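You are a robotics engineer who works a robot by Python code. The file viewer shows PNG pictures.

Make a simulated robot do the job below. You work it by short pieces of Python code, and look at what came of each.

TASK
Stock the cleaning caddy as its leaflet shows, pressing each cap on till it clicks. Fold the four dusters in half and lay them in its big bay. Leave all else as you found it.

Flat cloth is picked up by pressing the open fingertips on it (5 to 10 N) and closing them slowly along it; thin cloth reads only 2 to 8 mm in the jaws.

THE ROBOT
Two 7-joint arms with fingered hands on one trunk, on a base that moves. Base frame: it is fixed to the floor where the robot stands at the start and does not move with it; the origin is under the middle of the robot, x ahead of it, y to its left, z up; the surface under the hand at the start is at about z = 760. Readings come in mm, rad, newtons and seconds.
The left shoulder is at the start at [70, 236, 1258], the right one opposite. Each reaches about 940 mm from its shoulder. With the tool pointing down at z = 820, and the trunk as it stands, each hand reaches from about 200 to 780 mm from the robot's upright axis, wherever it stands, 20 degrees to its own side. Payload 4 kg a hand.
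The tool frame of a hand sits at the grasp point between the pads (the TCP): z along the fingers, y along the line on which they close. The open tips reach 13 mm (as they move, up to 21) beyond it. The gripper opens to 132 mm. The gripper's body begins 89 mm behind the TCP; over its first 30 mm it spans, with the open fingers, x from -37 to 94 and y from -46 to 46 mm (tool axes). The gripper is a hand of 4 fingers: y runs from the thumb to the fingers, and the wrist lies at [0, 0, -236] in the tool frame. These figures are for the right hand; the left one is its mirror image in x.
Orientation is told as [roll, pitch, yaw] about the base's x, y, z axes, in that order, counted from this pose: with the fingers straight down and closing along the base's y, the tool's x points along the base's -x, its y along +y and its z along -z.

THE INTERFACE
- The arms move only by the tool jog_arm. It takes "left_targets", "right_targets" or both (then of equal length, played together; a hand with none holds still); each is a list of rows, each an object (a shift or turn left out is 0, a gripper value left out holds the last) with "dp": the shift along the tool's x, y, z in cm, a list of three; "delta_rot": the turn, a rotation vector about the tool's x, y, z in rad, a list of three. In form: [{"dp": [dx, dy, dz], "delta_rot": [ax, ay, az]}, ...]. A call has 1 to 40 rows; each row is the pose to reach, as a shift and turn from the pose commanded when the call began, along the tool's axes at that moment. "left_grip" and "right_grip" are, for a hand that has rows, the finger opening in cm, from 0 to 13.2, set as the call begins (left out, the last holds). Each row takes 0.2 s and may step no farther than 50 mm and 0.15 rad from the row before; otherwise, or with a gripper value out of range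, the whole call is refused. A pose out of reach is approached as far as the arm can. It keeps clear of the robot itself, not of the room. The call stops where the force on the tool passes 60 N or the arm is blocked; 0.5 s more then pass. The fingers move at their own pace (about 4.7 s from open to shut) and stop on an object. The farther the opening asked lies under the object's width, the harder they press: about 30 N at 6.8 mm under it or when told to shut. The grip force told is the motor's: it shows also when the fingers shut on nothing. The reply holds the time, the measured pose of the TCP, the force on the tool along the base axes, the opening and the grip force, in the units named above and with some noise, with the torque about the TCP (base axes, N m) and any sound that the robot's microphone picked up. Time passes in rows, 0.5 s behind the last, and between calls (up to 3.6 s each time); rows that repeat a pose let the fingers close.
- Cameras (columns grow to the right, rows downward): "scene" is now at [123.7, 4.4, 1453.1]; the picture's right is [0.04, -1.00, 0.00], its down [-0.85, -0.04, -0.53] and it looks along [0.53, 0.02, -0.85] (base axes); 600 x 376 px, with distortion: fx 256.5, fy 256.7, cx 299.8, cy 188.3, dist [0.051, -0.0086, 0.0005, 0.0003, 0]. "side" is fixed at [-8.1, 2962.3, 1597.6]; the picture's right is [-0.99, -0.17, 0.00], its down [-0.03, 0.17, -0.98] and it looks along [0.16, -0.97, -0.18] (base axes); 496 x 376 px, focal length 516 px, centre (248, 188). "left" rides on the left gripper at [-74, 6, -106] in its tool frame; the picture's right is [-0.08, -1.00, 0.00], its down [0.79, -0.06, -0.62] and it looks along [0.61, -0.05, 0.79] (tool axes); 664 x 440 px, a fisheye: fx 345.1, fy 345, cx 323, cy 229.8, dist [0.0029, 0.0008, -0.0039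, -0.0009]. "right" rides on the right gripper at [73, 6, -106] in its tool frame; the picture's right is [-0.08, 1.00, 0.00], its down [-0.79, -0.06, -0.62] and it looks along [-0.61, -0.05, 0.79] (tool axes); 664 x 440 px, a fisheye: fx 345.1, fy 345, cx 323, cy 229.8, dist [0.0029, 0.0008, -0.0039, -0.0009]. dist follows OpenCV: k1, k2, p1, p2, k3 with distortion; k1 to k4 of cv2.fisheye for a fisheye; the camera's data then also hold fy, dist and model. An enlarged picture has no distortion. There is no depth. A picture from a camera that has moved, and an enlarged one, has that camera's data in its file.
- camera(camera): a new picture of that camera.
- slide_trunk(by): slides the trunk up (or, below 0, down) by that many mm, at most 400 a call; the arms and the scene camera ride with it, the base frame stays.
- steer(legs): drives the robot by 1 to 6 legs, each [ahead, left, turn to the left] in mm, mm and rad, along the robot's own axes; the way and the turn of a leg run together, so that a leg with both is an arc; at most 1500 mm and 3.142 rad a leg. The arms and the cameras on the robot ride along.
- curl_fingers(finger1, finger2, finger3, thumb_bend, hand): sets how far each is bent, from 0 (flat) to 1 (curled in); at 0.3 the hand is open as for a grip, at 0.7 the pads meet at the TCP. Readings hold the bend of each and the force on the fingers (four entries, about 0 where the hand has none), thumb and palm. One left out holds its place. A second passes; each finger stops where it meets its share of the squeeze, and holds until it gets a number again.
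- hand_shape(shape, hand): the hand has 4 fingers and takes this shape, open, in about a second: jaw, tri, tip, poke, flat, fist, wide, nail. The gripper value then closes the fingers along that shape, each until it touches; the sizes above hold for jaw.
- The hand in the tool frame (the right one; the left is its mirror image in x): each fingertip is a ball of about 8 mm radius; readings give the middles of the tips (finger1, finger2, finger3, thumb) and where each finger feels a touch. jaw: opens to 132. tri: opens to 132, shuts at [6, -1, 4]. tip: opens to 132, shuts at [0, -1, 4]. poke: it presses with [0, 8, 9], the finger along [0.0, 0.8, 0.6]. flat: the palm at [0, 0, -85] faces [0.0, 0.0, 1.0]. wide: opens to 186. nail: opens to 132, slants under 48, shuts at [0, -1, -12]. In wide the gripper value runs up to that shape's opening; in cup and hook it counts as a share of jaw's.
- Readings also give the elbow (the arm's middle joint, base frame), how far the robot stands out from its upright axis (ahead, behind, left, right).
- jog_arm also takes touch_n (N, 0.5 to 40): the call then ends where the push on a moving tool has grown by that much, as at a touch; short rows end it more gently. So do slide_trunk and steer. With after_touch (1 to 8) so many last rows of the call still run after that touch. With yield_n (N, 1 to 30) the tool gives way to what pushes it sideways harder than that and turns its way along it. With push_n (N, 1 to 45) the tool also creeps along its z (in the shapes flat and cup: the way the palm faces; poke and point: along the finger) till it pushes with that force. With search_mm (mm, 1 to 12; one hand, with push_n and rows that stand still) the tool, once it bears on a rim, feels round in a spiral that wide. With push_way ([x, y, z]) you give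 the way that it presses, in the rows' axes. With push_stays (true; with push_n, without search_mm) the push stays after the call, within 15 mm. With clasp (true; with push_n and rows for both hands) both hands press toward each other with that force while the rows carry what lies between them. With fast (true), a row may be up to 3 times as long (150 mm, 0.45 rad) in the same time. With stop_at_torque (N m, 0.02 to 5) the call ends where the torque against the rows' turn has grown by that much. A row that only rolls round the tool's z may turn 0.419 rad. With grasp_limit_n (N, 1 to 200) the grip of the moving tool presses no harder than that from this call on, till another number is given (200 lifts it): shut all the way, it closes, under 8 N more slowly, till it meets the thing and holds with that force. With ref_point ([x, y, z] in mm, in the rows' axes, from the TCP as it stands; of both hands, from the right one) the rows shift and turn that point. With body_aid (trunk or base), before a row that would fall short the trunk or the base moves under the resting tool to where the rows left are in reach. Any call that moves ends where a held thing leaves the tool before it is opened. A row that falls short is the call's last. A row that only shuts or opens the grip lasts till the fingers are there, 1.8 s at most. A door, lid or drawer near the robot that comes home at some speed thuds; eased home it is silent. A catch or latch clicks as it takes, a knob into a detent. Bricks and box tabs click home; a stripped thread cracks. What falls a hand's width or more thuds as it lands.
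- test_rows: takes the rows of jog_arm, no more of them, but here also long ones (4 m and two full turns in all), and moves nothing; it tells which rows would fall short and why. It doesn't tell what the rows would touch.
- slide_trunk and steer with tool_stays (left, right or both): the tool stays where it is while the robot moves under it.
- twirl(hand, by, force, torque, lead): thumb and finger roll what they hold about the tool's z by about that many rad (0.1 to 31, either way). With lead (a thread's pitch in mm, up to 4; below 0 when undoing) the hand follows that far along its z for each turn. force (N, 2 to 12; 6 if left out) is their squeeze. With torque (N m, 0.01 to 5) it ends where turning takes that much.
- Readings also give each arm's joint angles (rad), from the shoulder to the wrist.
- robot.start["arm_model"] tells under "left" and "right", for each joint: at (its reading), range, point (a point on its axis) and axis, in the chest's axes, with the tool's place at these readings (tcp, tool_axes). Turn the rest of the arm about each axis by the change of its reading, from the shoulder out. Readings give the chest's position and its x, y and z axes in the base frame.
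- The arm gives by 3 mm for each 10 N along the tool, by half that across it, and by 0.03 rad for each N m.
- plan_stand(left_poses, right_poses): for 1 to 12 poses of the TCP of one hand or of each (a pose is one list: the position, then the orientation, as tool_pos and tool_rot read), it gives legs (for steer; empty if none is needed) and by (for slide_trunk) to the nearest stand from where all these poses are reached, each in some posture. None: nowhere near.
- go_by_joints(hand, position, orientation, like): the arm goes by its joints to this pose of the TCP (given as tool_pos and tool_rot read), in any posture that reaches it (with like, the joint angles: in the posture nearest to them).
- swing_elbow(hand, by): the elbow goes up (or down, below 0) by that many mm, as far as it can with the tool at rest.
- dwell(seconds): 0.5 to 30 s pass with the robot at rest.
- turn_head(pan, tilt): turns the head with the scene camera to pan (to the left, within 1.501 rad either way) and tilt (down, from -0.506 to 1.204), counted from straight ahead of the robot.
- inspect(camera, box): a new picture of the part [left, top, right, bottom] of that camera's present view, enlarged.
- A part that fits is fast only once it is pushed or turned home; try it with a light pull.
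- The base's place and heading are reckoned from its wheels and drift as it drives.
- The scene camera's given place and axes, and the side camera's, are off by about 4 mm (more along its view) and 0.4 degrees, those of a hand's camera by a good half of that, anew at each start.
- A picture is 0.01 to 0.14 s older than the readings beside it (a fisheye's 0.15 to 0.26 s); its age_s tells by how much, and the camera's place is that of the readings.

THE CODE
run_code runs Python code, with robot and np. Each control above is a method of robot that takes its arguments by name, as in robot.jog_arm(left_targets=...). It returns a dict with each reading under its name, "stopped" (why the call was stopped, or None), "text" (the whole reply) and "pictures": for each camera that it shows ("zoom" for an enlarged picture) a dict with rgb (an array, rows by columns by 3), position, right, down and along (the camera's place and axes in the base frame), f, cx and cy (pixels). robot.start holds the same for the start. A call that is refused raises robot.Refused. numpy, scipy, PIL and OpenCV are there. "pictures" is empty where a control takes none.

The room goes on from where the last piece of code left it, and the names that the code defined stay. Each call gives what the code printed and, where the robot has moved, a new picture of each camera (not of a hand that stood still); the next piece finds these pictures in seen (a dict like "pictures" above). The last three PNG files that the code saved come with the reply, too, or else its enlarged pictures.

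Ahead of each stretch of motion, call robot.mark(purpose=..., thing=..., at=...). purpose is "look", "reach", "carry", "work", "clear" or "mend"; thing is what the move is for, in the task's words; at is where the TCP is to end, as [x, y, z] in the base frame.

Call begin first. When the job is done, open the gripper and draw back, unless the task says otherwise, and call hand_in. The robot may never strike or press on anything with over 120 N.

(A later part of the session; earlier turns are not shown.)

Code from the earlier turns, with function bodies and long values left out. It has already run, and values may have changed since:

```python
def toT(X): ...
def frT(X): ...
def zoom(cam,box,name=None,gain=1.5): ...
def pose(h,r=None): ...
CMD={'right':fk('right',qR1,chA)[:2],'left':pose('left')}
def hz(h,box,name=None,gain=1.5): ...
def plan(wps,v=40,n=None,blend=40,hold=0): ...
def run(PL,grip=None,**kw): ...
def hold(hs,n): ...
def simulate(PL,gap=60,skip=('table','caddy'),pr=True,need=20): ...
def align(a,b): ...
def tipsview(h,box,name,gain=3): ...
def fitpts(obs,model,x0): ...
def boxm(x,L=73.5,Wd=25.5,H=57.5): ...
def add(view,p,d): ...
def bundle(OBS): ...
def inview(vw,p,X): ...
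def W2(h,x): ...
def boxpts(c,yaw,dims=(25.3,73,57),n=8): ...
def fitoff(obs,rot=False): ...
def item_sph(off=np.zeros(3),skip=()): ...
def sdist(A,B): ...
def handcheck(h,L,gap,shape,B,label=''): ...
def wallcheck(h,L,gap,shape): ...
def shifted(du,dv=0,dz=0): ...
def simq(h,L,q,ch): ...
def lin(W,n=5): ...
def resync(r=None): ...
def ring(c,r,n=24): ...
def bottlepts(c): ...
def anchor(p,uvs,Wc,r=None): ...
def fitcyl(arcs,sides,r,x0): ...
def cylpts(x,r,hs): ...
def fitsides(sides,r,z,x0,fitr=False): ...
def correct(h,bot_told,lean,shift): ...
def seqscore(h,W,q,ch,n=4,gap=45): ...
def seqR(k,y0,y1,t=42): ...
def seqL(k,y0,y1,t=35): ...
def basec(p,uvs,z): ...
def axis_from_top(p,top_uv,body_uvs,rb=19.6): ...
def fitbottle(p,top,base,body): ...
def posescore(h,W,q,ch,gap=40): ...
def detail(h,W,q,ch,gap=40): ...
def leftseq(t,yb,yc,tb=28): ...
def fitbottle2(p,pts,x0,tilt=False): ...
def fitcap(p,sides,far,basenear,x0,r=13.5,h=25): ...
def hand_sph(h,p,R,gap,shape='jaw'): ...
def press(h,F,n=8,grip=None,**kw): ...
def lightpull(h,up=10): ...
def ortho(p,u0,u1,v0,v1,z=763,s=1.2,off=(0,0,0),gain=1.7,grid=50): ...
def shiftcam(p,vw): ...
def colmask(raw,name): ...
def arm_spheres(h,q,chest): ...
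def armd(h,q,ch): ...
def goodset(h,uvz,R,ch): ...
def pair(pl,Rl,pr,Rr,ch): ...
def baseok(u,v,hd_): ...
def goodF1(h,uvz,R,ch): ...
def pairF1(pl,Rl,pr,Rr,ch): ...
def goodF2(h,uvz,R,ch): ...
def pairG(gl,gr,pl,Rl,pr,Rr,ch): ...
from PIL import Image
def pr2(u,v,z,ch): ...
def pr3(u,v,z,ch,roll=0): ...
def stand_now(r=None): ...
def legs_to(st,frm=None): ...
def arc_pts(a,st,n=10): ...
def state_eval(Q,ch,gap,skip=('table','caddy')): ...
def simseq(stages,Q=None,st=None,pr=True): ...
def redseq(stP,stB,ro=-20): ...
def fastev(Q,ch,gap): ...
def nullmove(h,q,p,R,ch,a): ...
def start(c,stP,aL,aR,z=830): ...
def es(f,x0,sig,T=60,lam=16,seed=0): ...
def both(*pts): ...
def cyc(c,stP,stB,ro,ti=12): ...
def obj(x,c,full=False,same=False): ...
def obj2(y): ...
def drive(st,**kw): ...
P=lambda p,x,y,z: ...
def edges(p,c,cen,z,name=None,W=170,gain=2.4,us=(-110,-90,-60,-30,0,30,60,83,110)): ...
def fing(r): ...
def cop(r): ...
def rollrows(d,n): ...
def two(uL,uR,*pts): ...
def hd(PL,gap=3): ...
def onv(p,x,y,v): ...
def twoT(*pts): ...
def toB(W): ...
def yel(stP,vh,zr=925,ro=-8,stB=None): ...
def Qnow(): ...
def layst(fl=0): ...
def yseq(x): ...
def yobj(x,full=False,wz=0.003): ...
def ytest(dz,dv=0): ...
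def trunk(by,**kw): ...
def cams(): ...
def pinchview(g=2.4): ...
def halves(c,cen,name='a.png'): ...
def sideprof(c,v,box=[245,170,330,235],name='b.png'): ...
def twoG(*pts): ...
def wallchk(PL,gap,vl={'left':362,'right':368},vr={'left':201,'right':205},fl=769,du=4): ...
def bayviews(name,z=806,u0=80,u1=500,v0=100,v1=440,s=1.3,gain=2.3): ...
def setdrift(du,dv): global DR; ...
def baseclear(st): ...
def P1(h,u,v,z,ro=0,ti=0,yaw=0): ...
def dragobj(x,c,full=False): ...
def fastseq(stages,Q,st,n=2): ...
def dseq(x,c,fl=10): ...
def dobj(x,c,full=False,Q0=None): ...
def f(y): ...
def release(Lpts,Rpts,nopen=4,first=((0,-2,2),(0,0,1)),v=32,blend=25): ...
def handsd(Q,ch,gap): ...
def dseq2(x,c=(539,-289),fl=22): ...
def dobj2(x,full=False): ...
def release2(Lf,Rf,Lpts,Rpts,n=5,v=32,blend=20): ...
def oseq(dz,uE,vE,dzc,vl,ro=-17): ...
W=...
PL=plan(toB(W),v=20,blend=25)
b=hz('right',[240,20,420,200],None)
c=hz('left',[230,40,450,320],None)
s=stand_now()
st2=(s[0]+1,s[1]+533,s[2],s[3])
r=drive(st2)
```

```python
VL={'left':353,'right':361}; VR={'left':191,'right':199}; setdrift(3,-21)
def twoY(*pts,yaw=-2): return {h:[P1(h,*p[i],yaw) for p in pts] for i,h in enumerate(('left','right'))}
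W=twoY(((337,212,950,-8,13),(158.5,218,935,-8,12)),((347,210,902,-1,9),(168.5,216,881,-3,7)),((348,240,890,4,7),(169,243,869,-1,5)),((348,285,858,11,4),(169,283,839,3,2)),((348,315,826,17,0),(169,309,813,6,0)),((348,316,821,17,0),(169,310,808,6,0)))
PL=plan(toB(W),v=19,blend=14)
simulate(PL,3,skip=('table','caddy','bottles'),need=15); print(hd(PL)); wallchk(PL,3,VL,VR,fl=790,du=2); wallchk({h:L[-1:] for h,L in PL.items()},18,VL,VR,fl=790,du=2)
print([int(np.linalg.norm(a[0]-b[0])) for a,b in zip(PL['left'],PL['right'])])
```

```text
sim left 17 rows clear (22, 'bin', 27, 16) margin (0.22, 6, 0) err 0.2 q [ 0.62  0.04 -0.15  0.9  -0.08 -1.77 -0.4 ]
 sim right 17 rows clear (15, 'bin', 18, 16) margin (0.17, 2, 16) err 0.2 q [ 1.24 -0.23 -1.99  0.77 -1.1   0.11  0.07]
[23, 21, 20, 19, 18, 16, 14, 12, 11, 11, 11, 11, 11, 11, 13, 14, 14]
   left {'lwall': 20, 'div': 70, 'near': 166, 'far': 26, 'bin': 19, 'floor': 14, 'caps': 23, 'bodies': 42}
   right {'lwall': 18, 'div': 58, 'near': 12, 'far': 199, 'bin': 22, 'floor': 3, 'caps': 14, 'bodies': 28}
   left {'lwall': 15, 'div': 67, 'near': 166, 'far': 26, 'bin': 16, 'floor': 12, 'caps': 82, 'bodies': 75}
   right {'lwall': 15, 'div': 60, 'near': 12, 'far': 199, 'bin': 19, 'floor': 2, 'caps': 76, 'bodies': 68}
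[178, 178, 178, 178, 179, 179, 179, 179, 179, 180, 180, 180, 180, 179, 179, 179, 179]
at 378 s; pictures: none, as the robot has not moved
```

```python
robot.mark(purpose='carry',thing='orange duster',at=frT([348,316,821]).tolist())
r=run(PL); fing(r)
_=bayviews('a.png',z=782)
```

```text
t=382.9 stopped=None base=[-218.0, 690.9, -0.957]
 left T[348.1 318.3 821.1] rot[-0.295  0.002 -3.1  ] F[-0.1 -0.4 -0.2] gap 0.0 gf 11.9 q[ 0.6   0.04 -0.15  0.93 -0.09 -1.78 -0.39]
 right T[169.4 310.7 808.1] rot[ 0.101 -0.004  0.043] F[-0.2  0.   0.2] gap 0.0 gf 12.2 q[ 1.23 -0.21 -1.95  0.8  -1.11  0.06  0.06] ["left joints allow a turn about the tool's z of: [3.665, -2.793]", "right joints allow a turn about the tool's z of: [3.84, -3.491]", 'stops so far: 1']
    left off target [0.1 2.3 0.1] clear [('bin', 19, 27), ('bottles', 76, 18)]
    right off target [0.4 0.7 0.1] clear [('bin', 13, 18), ('bottles', 78, 27)]
   left ff [0.1, 0.1, 0.0, 0.0, 0.0, 0.0] tips [[-22.9, 2.6, 3.3], [-0.1, 8.8, 7.5], [23.0, -3.2, 2.5], [0.5, -7.5, 2.9]] mean None
   right ff [0.1, 0.0, 0.0, 0.1, 0.1, 0.0] tips [[23.3, 0.5, 2.9], [0.0, 8.9, 6.0], [-23.6, -0.6, 3.3], [-0.5, -7.1, 2.2]] mean None
at 383 s; pictures: scene, right, left, side, a.png
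```

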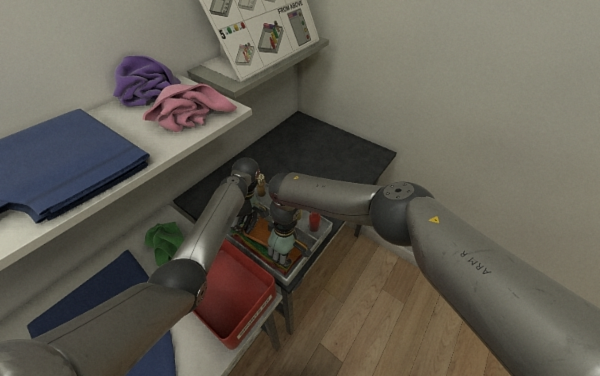

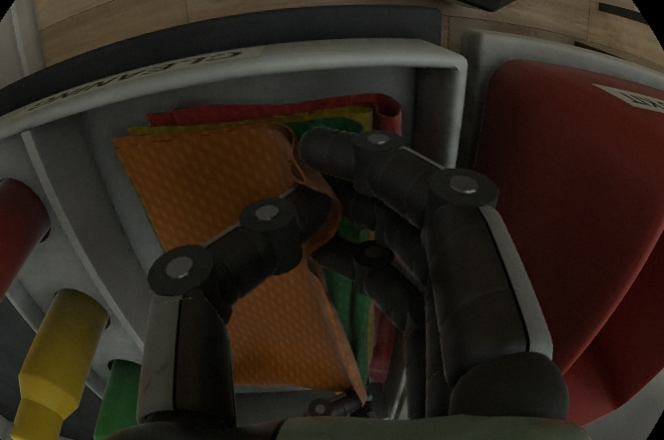

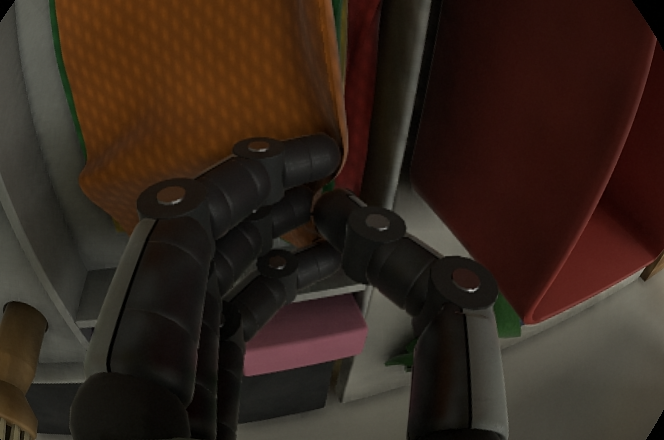

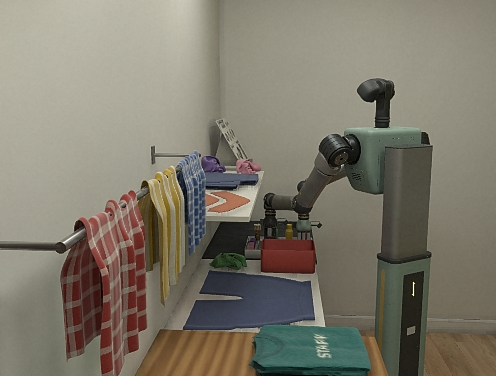

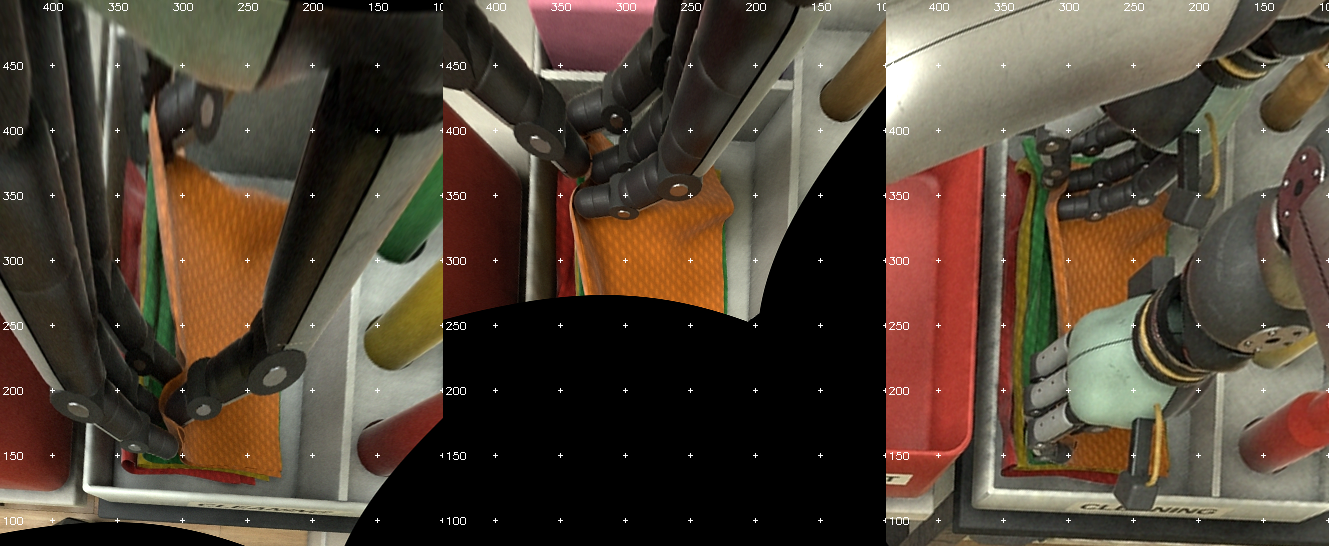

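```python
a=hz('left',[50,120,200,270],None); b=hz('right',[215,320,385,425],None)
Image.fromarray(np.clip(np.hstack([a['rgb'],b['rgb']]).astype(float)*3.2,0,255).astype(np.uint8)).save('a.png')
```

```text
at 383 s; pictures: a.png
```

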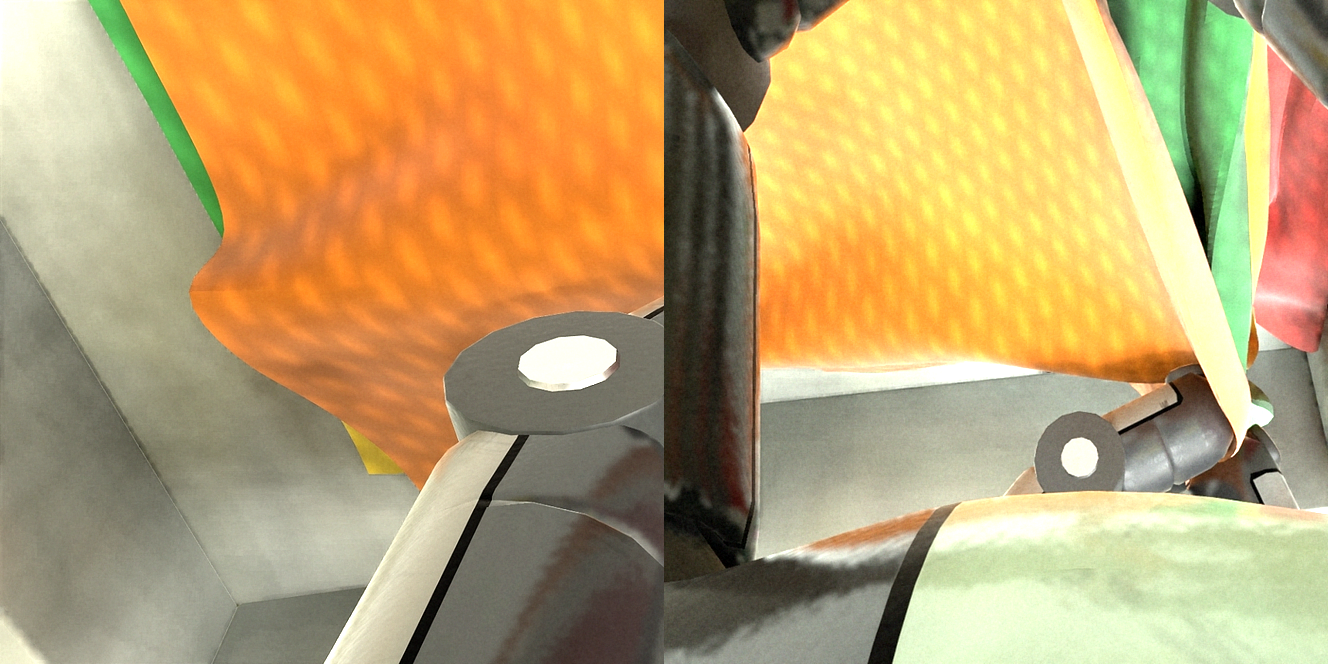

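```python
CMD['left']=pose('left')
PL=release2(P1('left',348,325,819,22,0,-2),P1('right',169,328,807,23,0,-2),
   [P1('left',348,326,834,22,0,-2),P1('left',346,315,865,16,2,-2),P1('left',341,280,905,6,5,-2)],
   [P1('right',169,330,822,23,0,-2),P1('right',168,322,857,17,2,-2),P1('right',160,285,905,6,5,-2)],n=6)
simulate(PL,22,skip=('table','caddy','bottles'),need=8); print(hd(PL,22)); wallchk({h:L[2:] for h,L in PL.items()},20,VL,VR,fl=785,du=2)
robot.mark(purpose='clear',thing='orange duster',at=frT([341,280,905]).tolist())
r=run(PL,{'left':21,'right':21})
_=bayviews('a.png',z=790)
ps=zoom('scene',[222,200,320,290],'b.png',2.4)
```

```text
sim left 13 rows clear (16, 'bin', 28, 5) margin (0.12, 6, 8) err 0.2 q [ 0.55  0.03 -0.14  1.26 -0.09 -1.86 -0.38]
 sim right 13 rows clear (12, 'bin', 19, 6) margin (0.01, 2, 5) err 0.2 q [ 1.21  0.02 -1.47  1.1  -1.39 -0.26  0.01]
[13, 13, 13, 13, 13, 13, 13, 13, 12, 14, 16, 17, 18]
   left {'lwall': 8, 'div': 68, 'near': 162, 'far': 26, 'bin': 12, 'floor': 13, 'caps': 73, 'bodies': 79}
   right {'lwall': 5, 'div': 58, 'near': 12, 'far': 195, 'bin': 17, 'floor': 1, 'caps': 69, 'bodies': 72}
t=386.0 stopped=None base=[-218.0, 690.9, -0.957]
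 left T[341.8 279.5 905.8] rot[-0.105  0.082 -3.105] F[-0.2 -0.4 -0.1] gap 21.2 gf 0.1 q[ 0.55  0.03 -0.14  1.28 -0.09 -1.87 -0.38]
 right T[159.5 285.9 905.9] rot[ 0.105 -0.086  0.038] F[-0.6  0.1  0. ] gap 20.8 gf 0.1 q[ 1.44  0.01 -1.88  1.23 -1.12  0.06  0.23] ["left joints allow a turn about the tool's z of: [3.665, -4.538]", "right joints allow a turn about the tool's z of: [2.967, -3.665]", 'stops so far: 1']
    left off target [ 0.8 -0.5  0.8] clear [('shelfU', 28, 12), ('bottles', 68, 19)]
    right off target [-0.5  0.9  0.9] clear [('bin', 64, 19), ('bottles', 75, 28)]
at 386 s; pictures: scene, right, left, side, a.png, b.png
```

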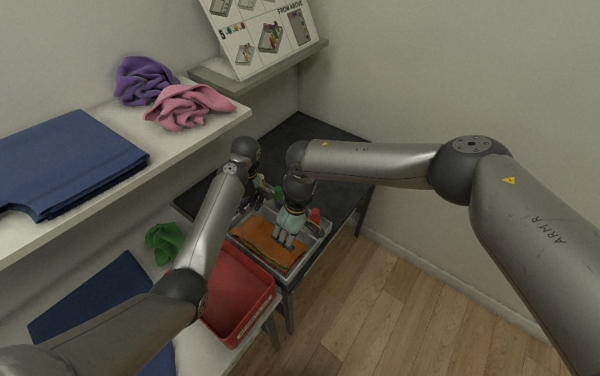

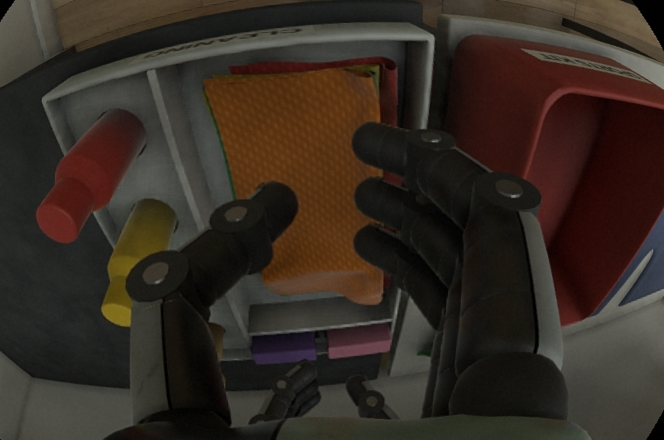

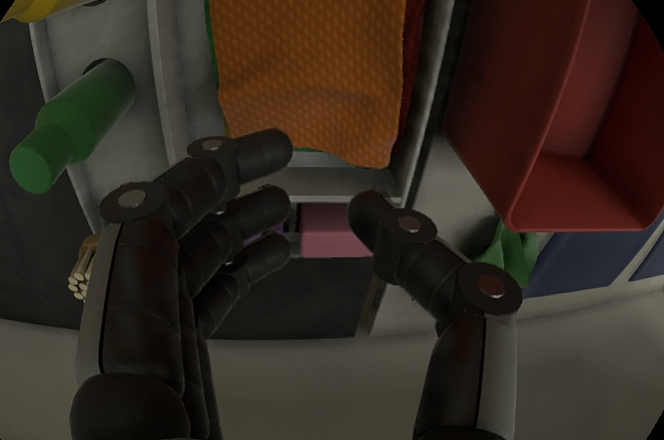

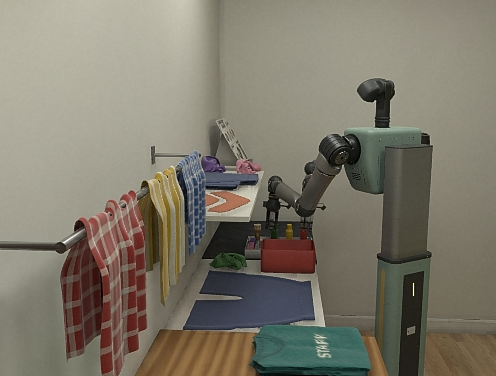

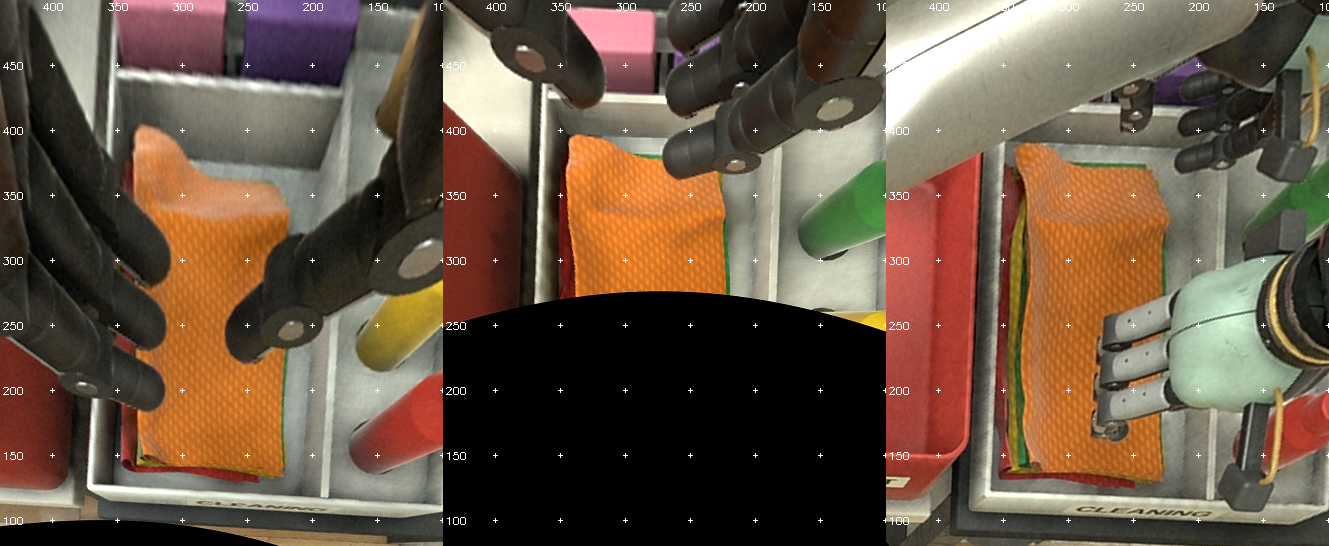

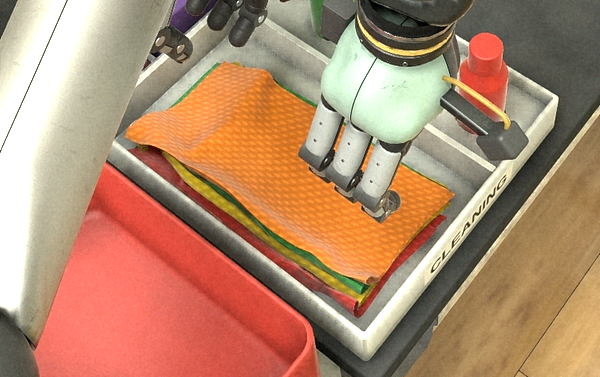

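```python
import inspect as _i
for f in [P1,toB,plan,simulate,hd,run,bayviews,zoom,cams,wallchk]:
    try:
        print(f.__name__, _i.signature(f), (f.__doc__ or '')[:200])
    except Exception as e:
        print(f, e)
print(stand_now())
r=robot.camera(camera='scene')
from PIL import Image
Image.fromarray(r['pictures']['scene']['rgb']).save('sc.png')
r=robot.camera(camera='left')
Image.fromarray(r['pictures']['left']['rgb']).save('lf.png')
r=robot.camera(camera='right')
Image.fromarray(r['pictures']['right']['rgb']).save('rt.png')
print(r['text'])
```

```text
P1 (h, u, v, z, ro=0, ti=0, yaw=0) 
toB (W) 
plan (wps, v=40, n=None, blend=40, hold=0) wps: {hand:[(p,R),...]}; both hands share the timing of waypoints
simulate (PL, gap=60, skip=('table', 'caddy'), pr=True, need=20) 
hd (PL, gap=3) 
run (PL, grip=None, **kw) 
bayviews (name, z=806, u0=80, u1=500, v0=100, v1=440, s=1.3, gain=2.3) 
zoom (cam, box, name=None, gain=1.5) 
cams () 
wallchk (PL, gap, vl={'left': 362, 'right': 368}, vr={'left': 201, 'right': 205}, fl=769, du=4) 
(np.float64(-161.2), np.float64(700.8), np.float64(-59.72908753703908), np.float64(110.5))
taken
at 386 s; pictures: sc.png, lf.png, rt.png
```

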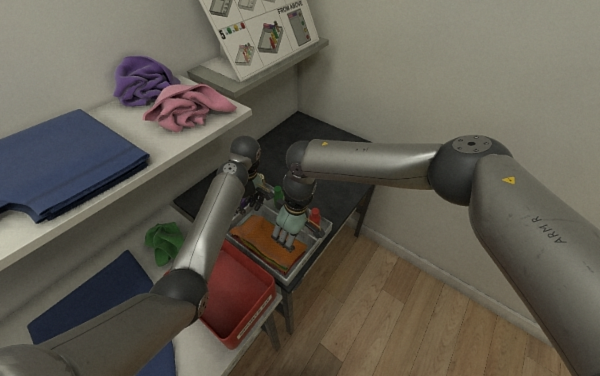

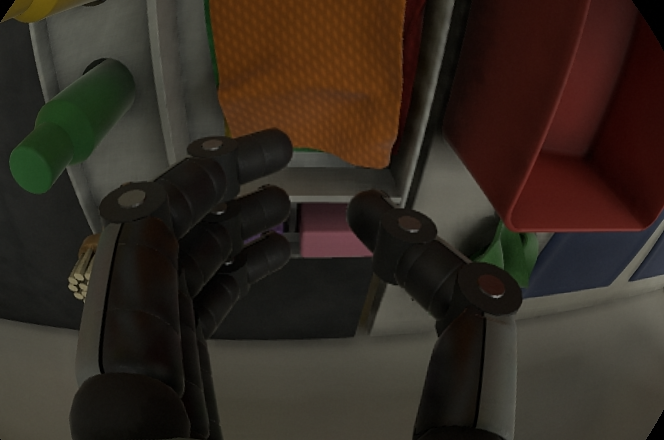

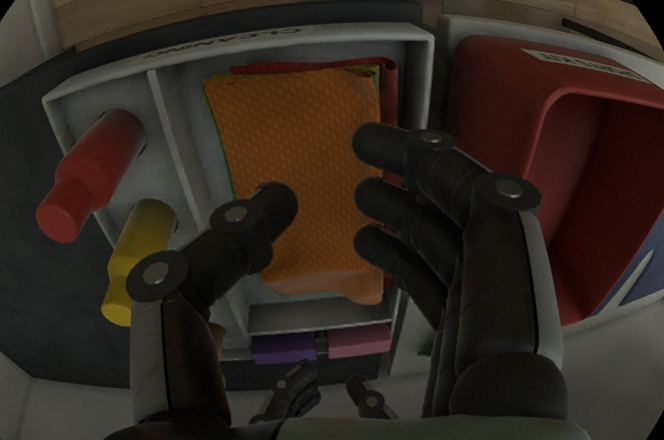

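```python
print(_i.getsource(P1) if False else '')
z=zoom('scene',[195,0,335,88],'leaf.png',1.5)
z=zoom('scene',[215,170,355,300],'cad.png',2.2)
for h in ['left','right']:
    p,R=CMD[h]
    print(h,toT(p).round(0),R.round(2))
```

```text
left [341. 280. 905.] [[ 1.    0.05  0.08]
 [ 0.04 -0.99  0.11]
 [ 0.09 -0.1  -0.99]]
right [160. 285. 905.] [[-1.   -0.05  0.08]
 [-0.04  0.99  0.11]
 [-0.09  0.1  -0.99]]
at 386 s; pictures: leaf.png, cad.png
```

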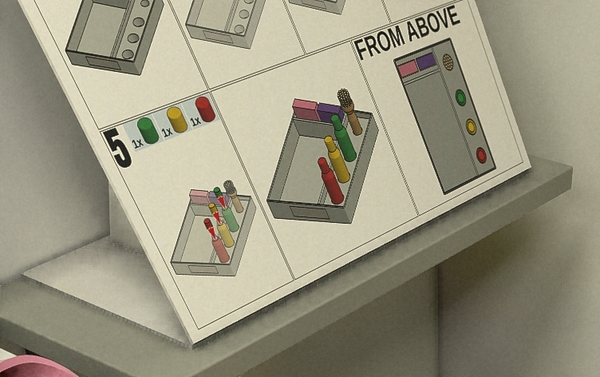

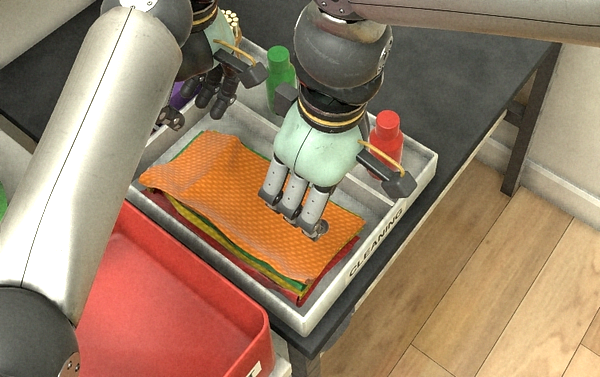

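```python
for cand in [
 ({'left':[P1('left',315,282,945,0,8),P1('left',190,290,1000,0,12)],'right':[P1('right',125,287,945,0,0),P1('right',-10,290,1000,0,0)]}),
 ({'left':[P1('left',300,282,945,0,10),P1('left',170,290,1000,0,15)],'right':[P1('right',110,287,945,0,0),P1('right',-40,290,990,0,5)]}),
]:
    PL=plan(toB(cand),v=30)
    print(len(PL['left']) if isinstance(PL,dict) else len(PL))
    try:
        print(simulate(PL,gap=110))
        print(hd(PL,110))
    except Exception as e:
        print('err',e)
for h in ['left','right']:
    print(h, np.round(toB({h:[P1(h,300,280,900)]})[h][0][1],2))
```

```text
10
 sim left 10 rows clear (31, 'shelfU', 12, 0) margin (0.0, 6, 5) err 60.3 q [ 0.33  0.17 -0.58  1.86  0.25 -2.01 -0.2 ]
 sim right 10 rows clear (35, 'bin', 20, 0) margin (0.12, 5, 8) err 0.1 q [ 1.63  0.41 -1.82  1.96 -1.34 -0.04  0.5 ]
err sim gate
10
 sim left 10 rows clear (34, 'shelfU', 12, 0) margin (0.0, 6, 5) err 67.3 q [ 0.35  0.21 -0.67  1.87  0.26 -2.01 -0.12]
 sim right 10 rows clear (35, 'bin', 20, 0) margin (0.2, 5, 3) err 0.1 q [ 1.6   0.57 -1.84  2.11 -1.26 -0.14  0.47]
err sim gate
left [[ 1.    0.08  0.  ]
 [ 0.08 -1.    0.  ]
 [ 0.    0.   -1.  ]]
right [[-1.   -0.08  0.  ]
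 [-0.08  1.    0.  ]
 [ 0.    0.   -1.  ]]
at 386 s; pictures: none, as the robot has not moved
```

```python
import itertools
for (u,v,z,ti,ro) in [(230,270,960,20,0),(230,270,960,30,0),(220,250,960,25,0),(220,250,970,35,0),(200,290,970,35,0),(230,270,960,20,15),(230,270,960,20,-15)]:
    cand={'left':[P1('left',(341+u)/2+15,(280+v)/2,(905+z)/2+5,ro/2,ti*0.6),P1('left',u,v,z,ro,ti)],'right':[P1('right',115,287,945,0,0),P1('right',10,290,985,0,0)]}
    PL=plan(toB(cand),v=30)
    print((u,v,z,ti,ro),len(PL['left']))
    try:
        simulate(PL,gap=110)
        print('hd',hd(PL,110))
    except Exception as e:
        print('err',e)
```

```text
(230, 270, 960, 20, 0) 9
 sim left 9 rows clear (35, 'shelfU', 12, 0) margin (0.03, 6, 8) err 0.2 q [ 0.48  0.1  -0.59  1.63 -0.04 -1.98  0.01]
 sim right 9 rows clear (35, 'bin', 20, 0) margin (0.14, 5, 8) err 0.2 q [ 1.6   0.35 -1.83  1.88 -1.32 -0.05  0.48]
hd [16, 13, 13, 19, 28, 37, 45, 49, 51]
(230, 270, 960, 30, 0) 9
 sim left 9 rows clear (37, 'shelfU', 12, 0) margin (0.02, 6, 8) err 0.1 q [ 0.56  0.18 -0.8   1.62 -0.04 -1.99  0.17]
 sim right 9 rows clear (35, 'bin', 20, 0) margin (0.14, 5, 8) err 0.2 q [ 1.6   0.35 -1.83  1.88 -1.32 -0.05  0.48]
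hd [15, 12, 12, 19, 29, 30, 29, 25, 23]
(220, 250, 960, 25, 0) 9
 sim left 9 rows clear (36, 'bottles', 26, 1) margin (0.04, 6, 8) err 0.0 q [ 0.56  0.1  -0.72  1.55 -0.03 -1.97  0.1 ]
 sim right 9 rows clear (35, 'bin', 20, 0) margin (0.14, 5, 8) err 0.2 q [ 1.6   0.35 -1.83  1.88 -1.32 -0.05  0.48]
hd [15, 11, 13, 21, 32, 39, 40, 41, 42]
(220, 250, 970, 35, 0) 10
 sim left 10 rows clear (36, 'shelfU', 12, 0) margin (0.0, 6, 9) err 0.1 q [ 0.65  0.15 -0.92  1.54 -0.04 -2.01  0.23]
 sim right 10 rows clear (34, 'bin', 20, 0) margin (0.14, 5, 9) err 0.2 q [ 1.6   0.35 -1.83  1.88 -1.32 -0.05  0.48]
hd [15, 10, 9, 14, 15, 13, 13, 11, 10, 9]
(200, 290, 970, 35, 0) 10
 sim left 10 rows clear (37, 'shelfU', 12, 0) margin (0.0, 6, 6) err 39.1 q [ 0.57  0.33 -1.03  1.75  0.17 -2.01  0.17]
 sim right 10 rows clear (34, 'bin', 20, 0) margin (0.14, 5, 9) err 0.2 q [ 1.6   0.35 -1.83  1.88 -1.32 -0.05  0.48]
err sim gate
(230, 270, 960, 20, 15) 9
 sim left 9 rows clear (35, 'shelfU', 12, 0) margin (0.0, 6, 4) err 50.2 q [ 0.55  0.15 -0.72  1.48  0.24 -2.01 -0.24]
 sim right 9 rows clear (35, 'bin', 20, 0) margin (0.14, 5, 8) err 0.2 q [ 1.6   0.35 -1.83  1.88 -1.32 -0.05  0.48]
err sim gate
(230, 270, 960, 20, -15) 9
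 sim left 9 rows clear (34, 'shelfU', 12, 0) margin (0.15, 6, 0) err 0.1 q [ 0.35  0.2  -0.6   1.83  0.   -1.77  0.09]
 sim right 9 rows clear (35, 'bin', 20, 0) margin (0.14, 5, 8) err 0.0 q [ 1.6   0.35 -1.83  1.88 -1.32 -0.05  0.48]
hd [16, 13, 11, 14, 22, 32, 41, 46, 48]
at 386 s; pictures: none, as the robot has not moved
```

```python
cand={'left':[P1('left',310,280,935,-5,9),P1('left',225,280,985,-12,18)],'right':[P1('right',100,287,945,0,0),P1('right',-10,290,995,0,0)]}
PL=plan(toB(cand),v=30)
simulate(PL,gap=100)
print('hd',hd(PL,100))
try:
    print(wallchk(PL,100))
except Exception as e: print('wc',e)
robot.mark(purpose='clear',thing='the dusters in the big bay',at=[float(x) for x in PL['right'][-1][0]])
r=run(PL,{'left':100,'right':100})
print(r['text'] if isinstance(r,dict) else r)
```

```text
sim left 9 rows clear (32, 'shelfU', 12, 0) margin (0.11, 6, 8) err 0.2 q [ 0.36  0.15 -0.52  1.87 -0.03 -1.89  0.03]
 sim right 9 rows clear (38, 'bin', 20, 0) margin (0.13, 5, 8) err 0.2 q [ 1.62  0.41 -1.83  1.96 -1.34 -0.05  0.49]
hd [19, 24, 30, 34, 39, 43, 46, 49, 50]
   left {'lwall': 96, 'div': 84, 'near': 181, 'far': 84, 'bin': 47, 'floor': 118, 'caps': 42, 'bodies': 50}
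   right {'lwall': 96, 'div': 87, 'near': 87, 'far': 239, 'bin': 47, 'floor': 121, 'caps': 44, 'bodies': 52}
None
t=388.8 stopped=None base=[-218.0, 690.9, -0.957]
 left T[225.1 279.  985.9] rot[ 0.22   0.307 -2.993] F[-0.1 -0.2 -0.4] gap 99.2 gf 0.0 q[ 0.36  0.15 -0.53  1.87 -0.02 -1.9   0.02]
 right T[-10.1 290.5 995.1] rot[-0.002 -0.003  0.08 ] F[-0.6  0.   0.3] gap 99.4 gf 0.1 q[ 1.73  0.39 -1.95  1.99 -1.22 -0.    0.53] ["left joints allow a turn about the tool's z of: [2.618, -3.491]", "right joints allow a turn about the tool's z of: [2.443, -3.665]", 'stops so far: 1']
    left off target [ 0.1 -1.   0.9] clear [('chest', 82, 4), ('bin', 94, 29)]
    right off target [-0.1  0.5  0.1] clear [('bin', 142, 26), ('bottles', 189, 29)]
t: 388.8
left_tool_pos: [202.0, 296.2, 985.9]
left_tool_rot: [0.22, 0.307, -2.993]
left_ft_force: [-0.1, -0.2, -0.4]
left_torque: [-0.02, -0.05, 0.01]
left_finger_gap: 99.2
left_gripper_force: 0.0
left_shape: jaw
left_bend: [0.4, 0.4, 0.4, 0.4]
left_finger forces: [0.0, 0.0, 0.0, 0.0, 0.1, 0.0]
left_fingertips: [[-22.5, 57.7, 6.1], [0.2, 57.8, 4.0], [23.1, 57.8, 5.4], [-0.3, -59.1, 4.6]]
left_joint angles: [0.363, 0.148, -0.532, 1.874, -0.016, -1.902, 0.019]
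left_elbow: [127.1, 666.0, 1054.2]
right_tool_pos: [-33.4, 288.8, 995.1]
right_tool_rot: [-0.002, -0.003, 0.08]
right_ft_force: [-0.6, 0.0, 0.3]
right_torque: [0.01, -0.1, 0.01]
right_finger_gap: 99.4
right_gripper_force: 0.1
right_shape: jaw
right_bend: [0.4, 0.4, 0.4, 0.4]
right_finger forces: [0.0, 0.0, 0.0, 0.0, 0.0, 0.0]
right_fingertips: [[23.7, 56.8, 5.2], [0.4, 57.7, 6.0], [-23.6, 57.2, 5.9], [0.3, -59.2, 4.5]]
right_joint angles: [1.728, 0.386, -1.95, 1.99, -1.218, -0.002, 0.534]
right_elbow: [-269.9, 166.9, 1407.8]
left joints allow a turn about the tool's z of: [2.618, -3.491]
right joints allow a turn about the tool's z of: [2.443, -3.665]
trunk travel left (down, up): [-847.0, 93.0]
robot x, y, heading: [-218.0, 690.9, -0.957]
stands out: [640.0, 290.0, 340.0, 410.0]
chest position: [-218.3, 686.0, 1366.8]
chest axes: [[0.5717, -0.8205, -0.0035], [0.8205, 0.5717, 0.0001], [0.0019, -0.0029, 1.0]]
head pan, tilt: [0.08, 0.85]
stops so far: 1
at 389 s; pictures: scene, right, left, side
```

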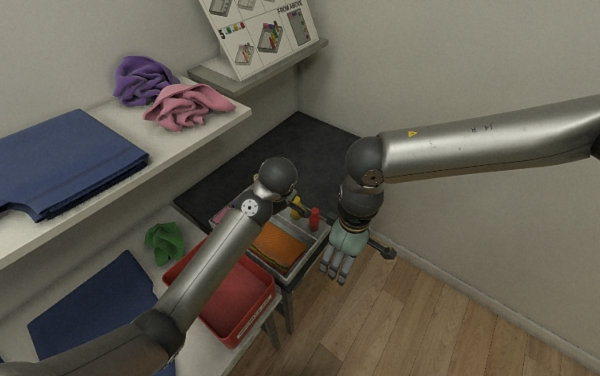

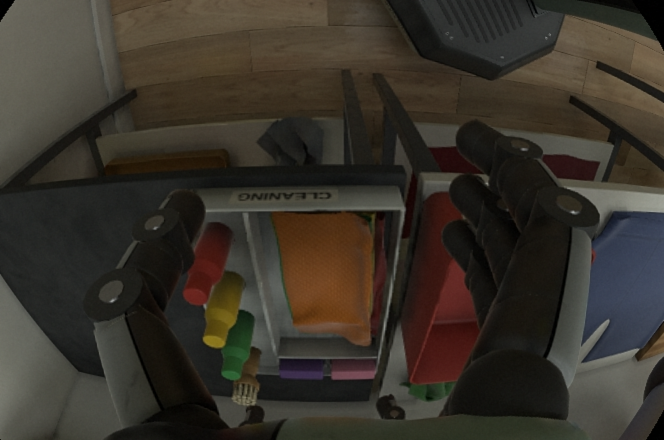

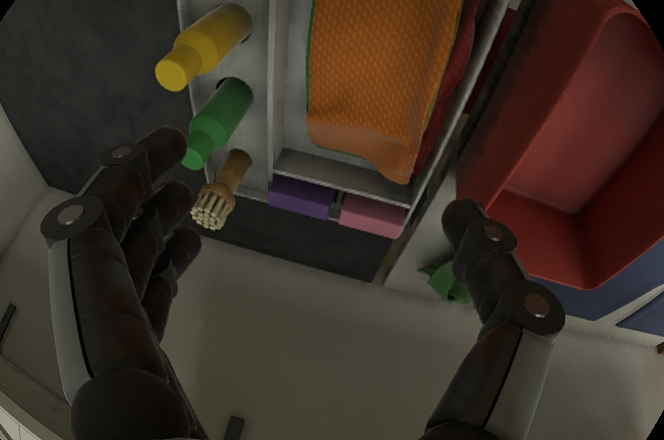

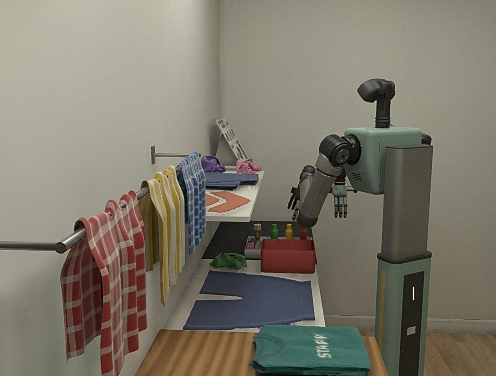

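```python
z=zoom('right',[160,165,440,420],'f1.png',2.2)
z=zoom('left',[140,0,500,250],'f2.png',2.2)
z=zoom('side',[225,200,335,285],'f3.png',1.6)
```

```text
at 389 s; pictures: f1.png, f2.png, f3.png
```

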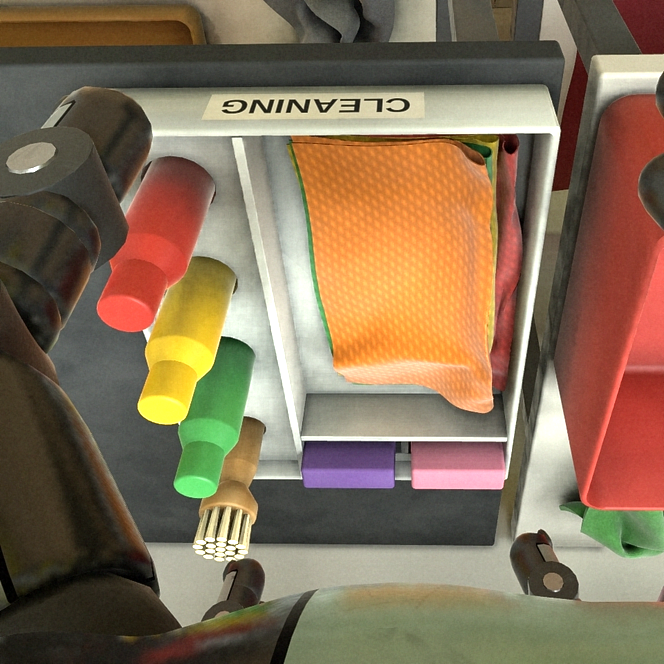

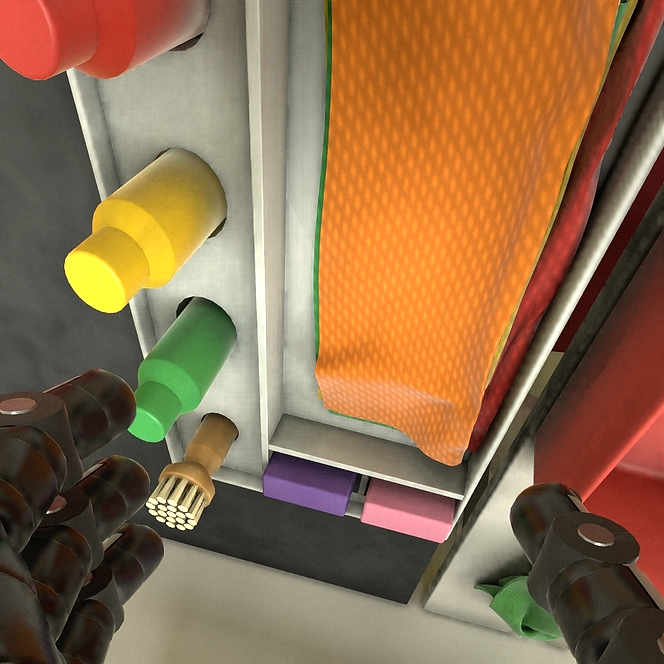

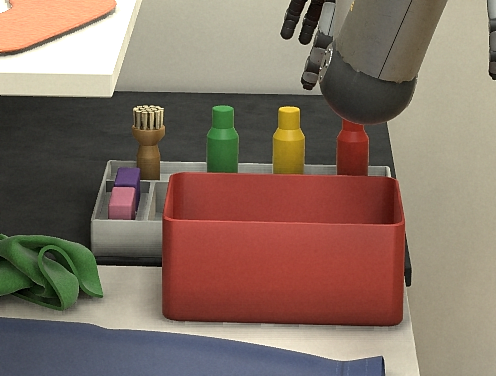

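Request:
hand_in()

```text
Handed in.
```

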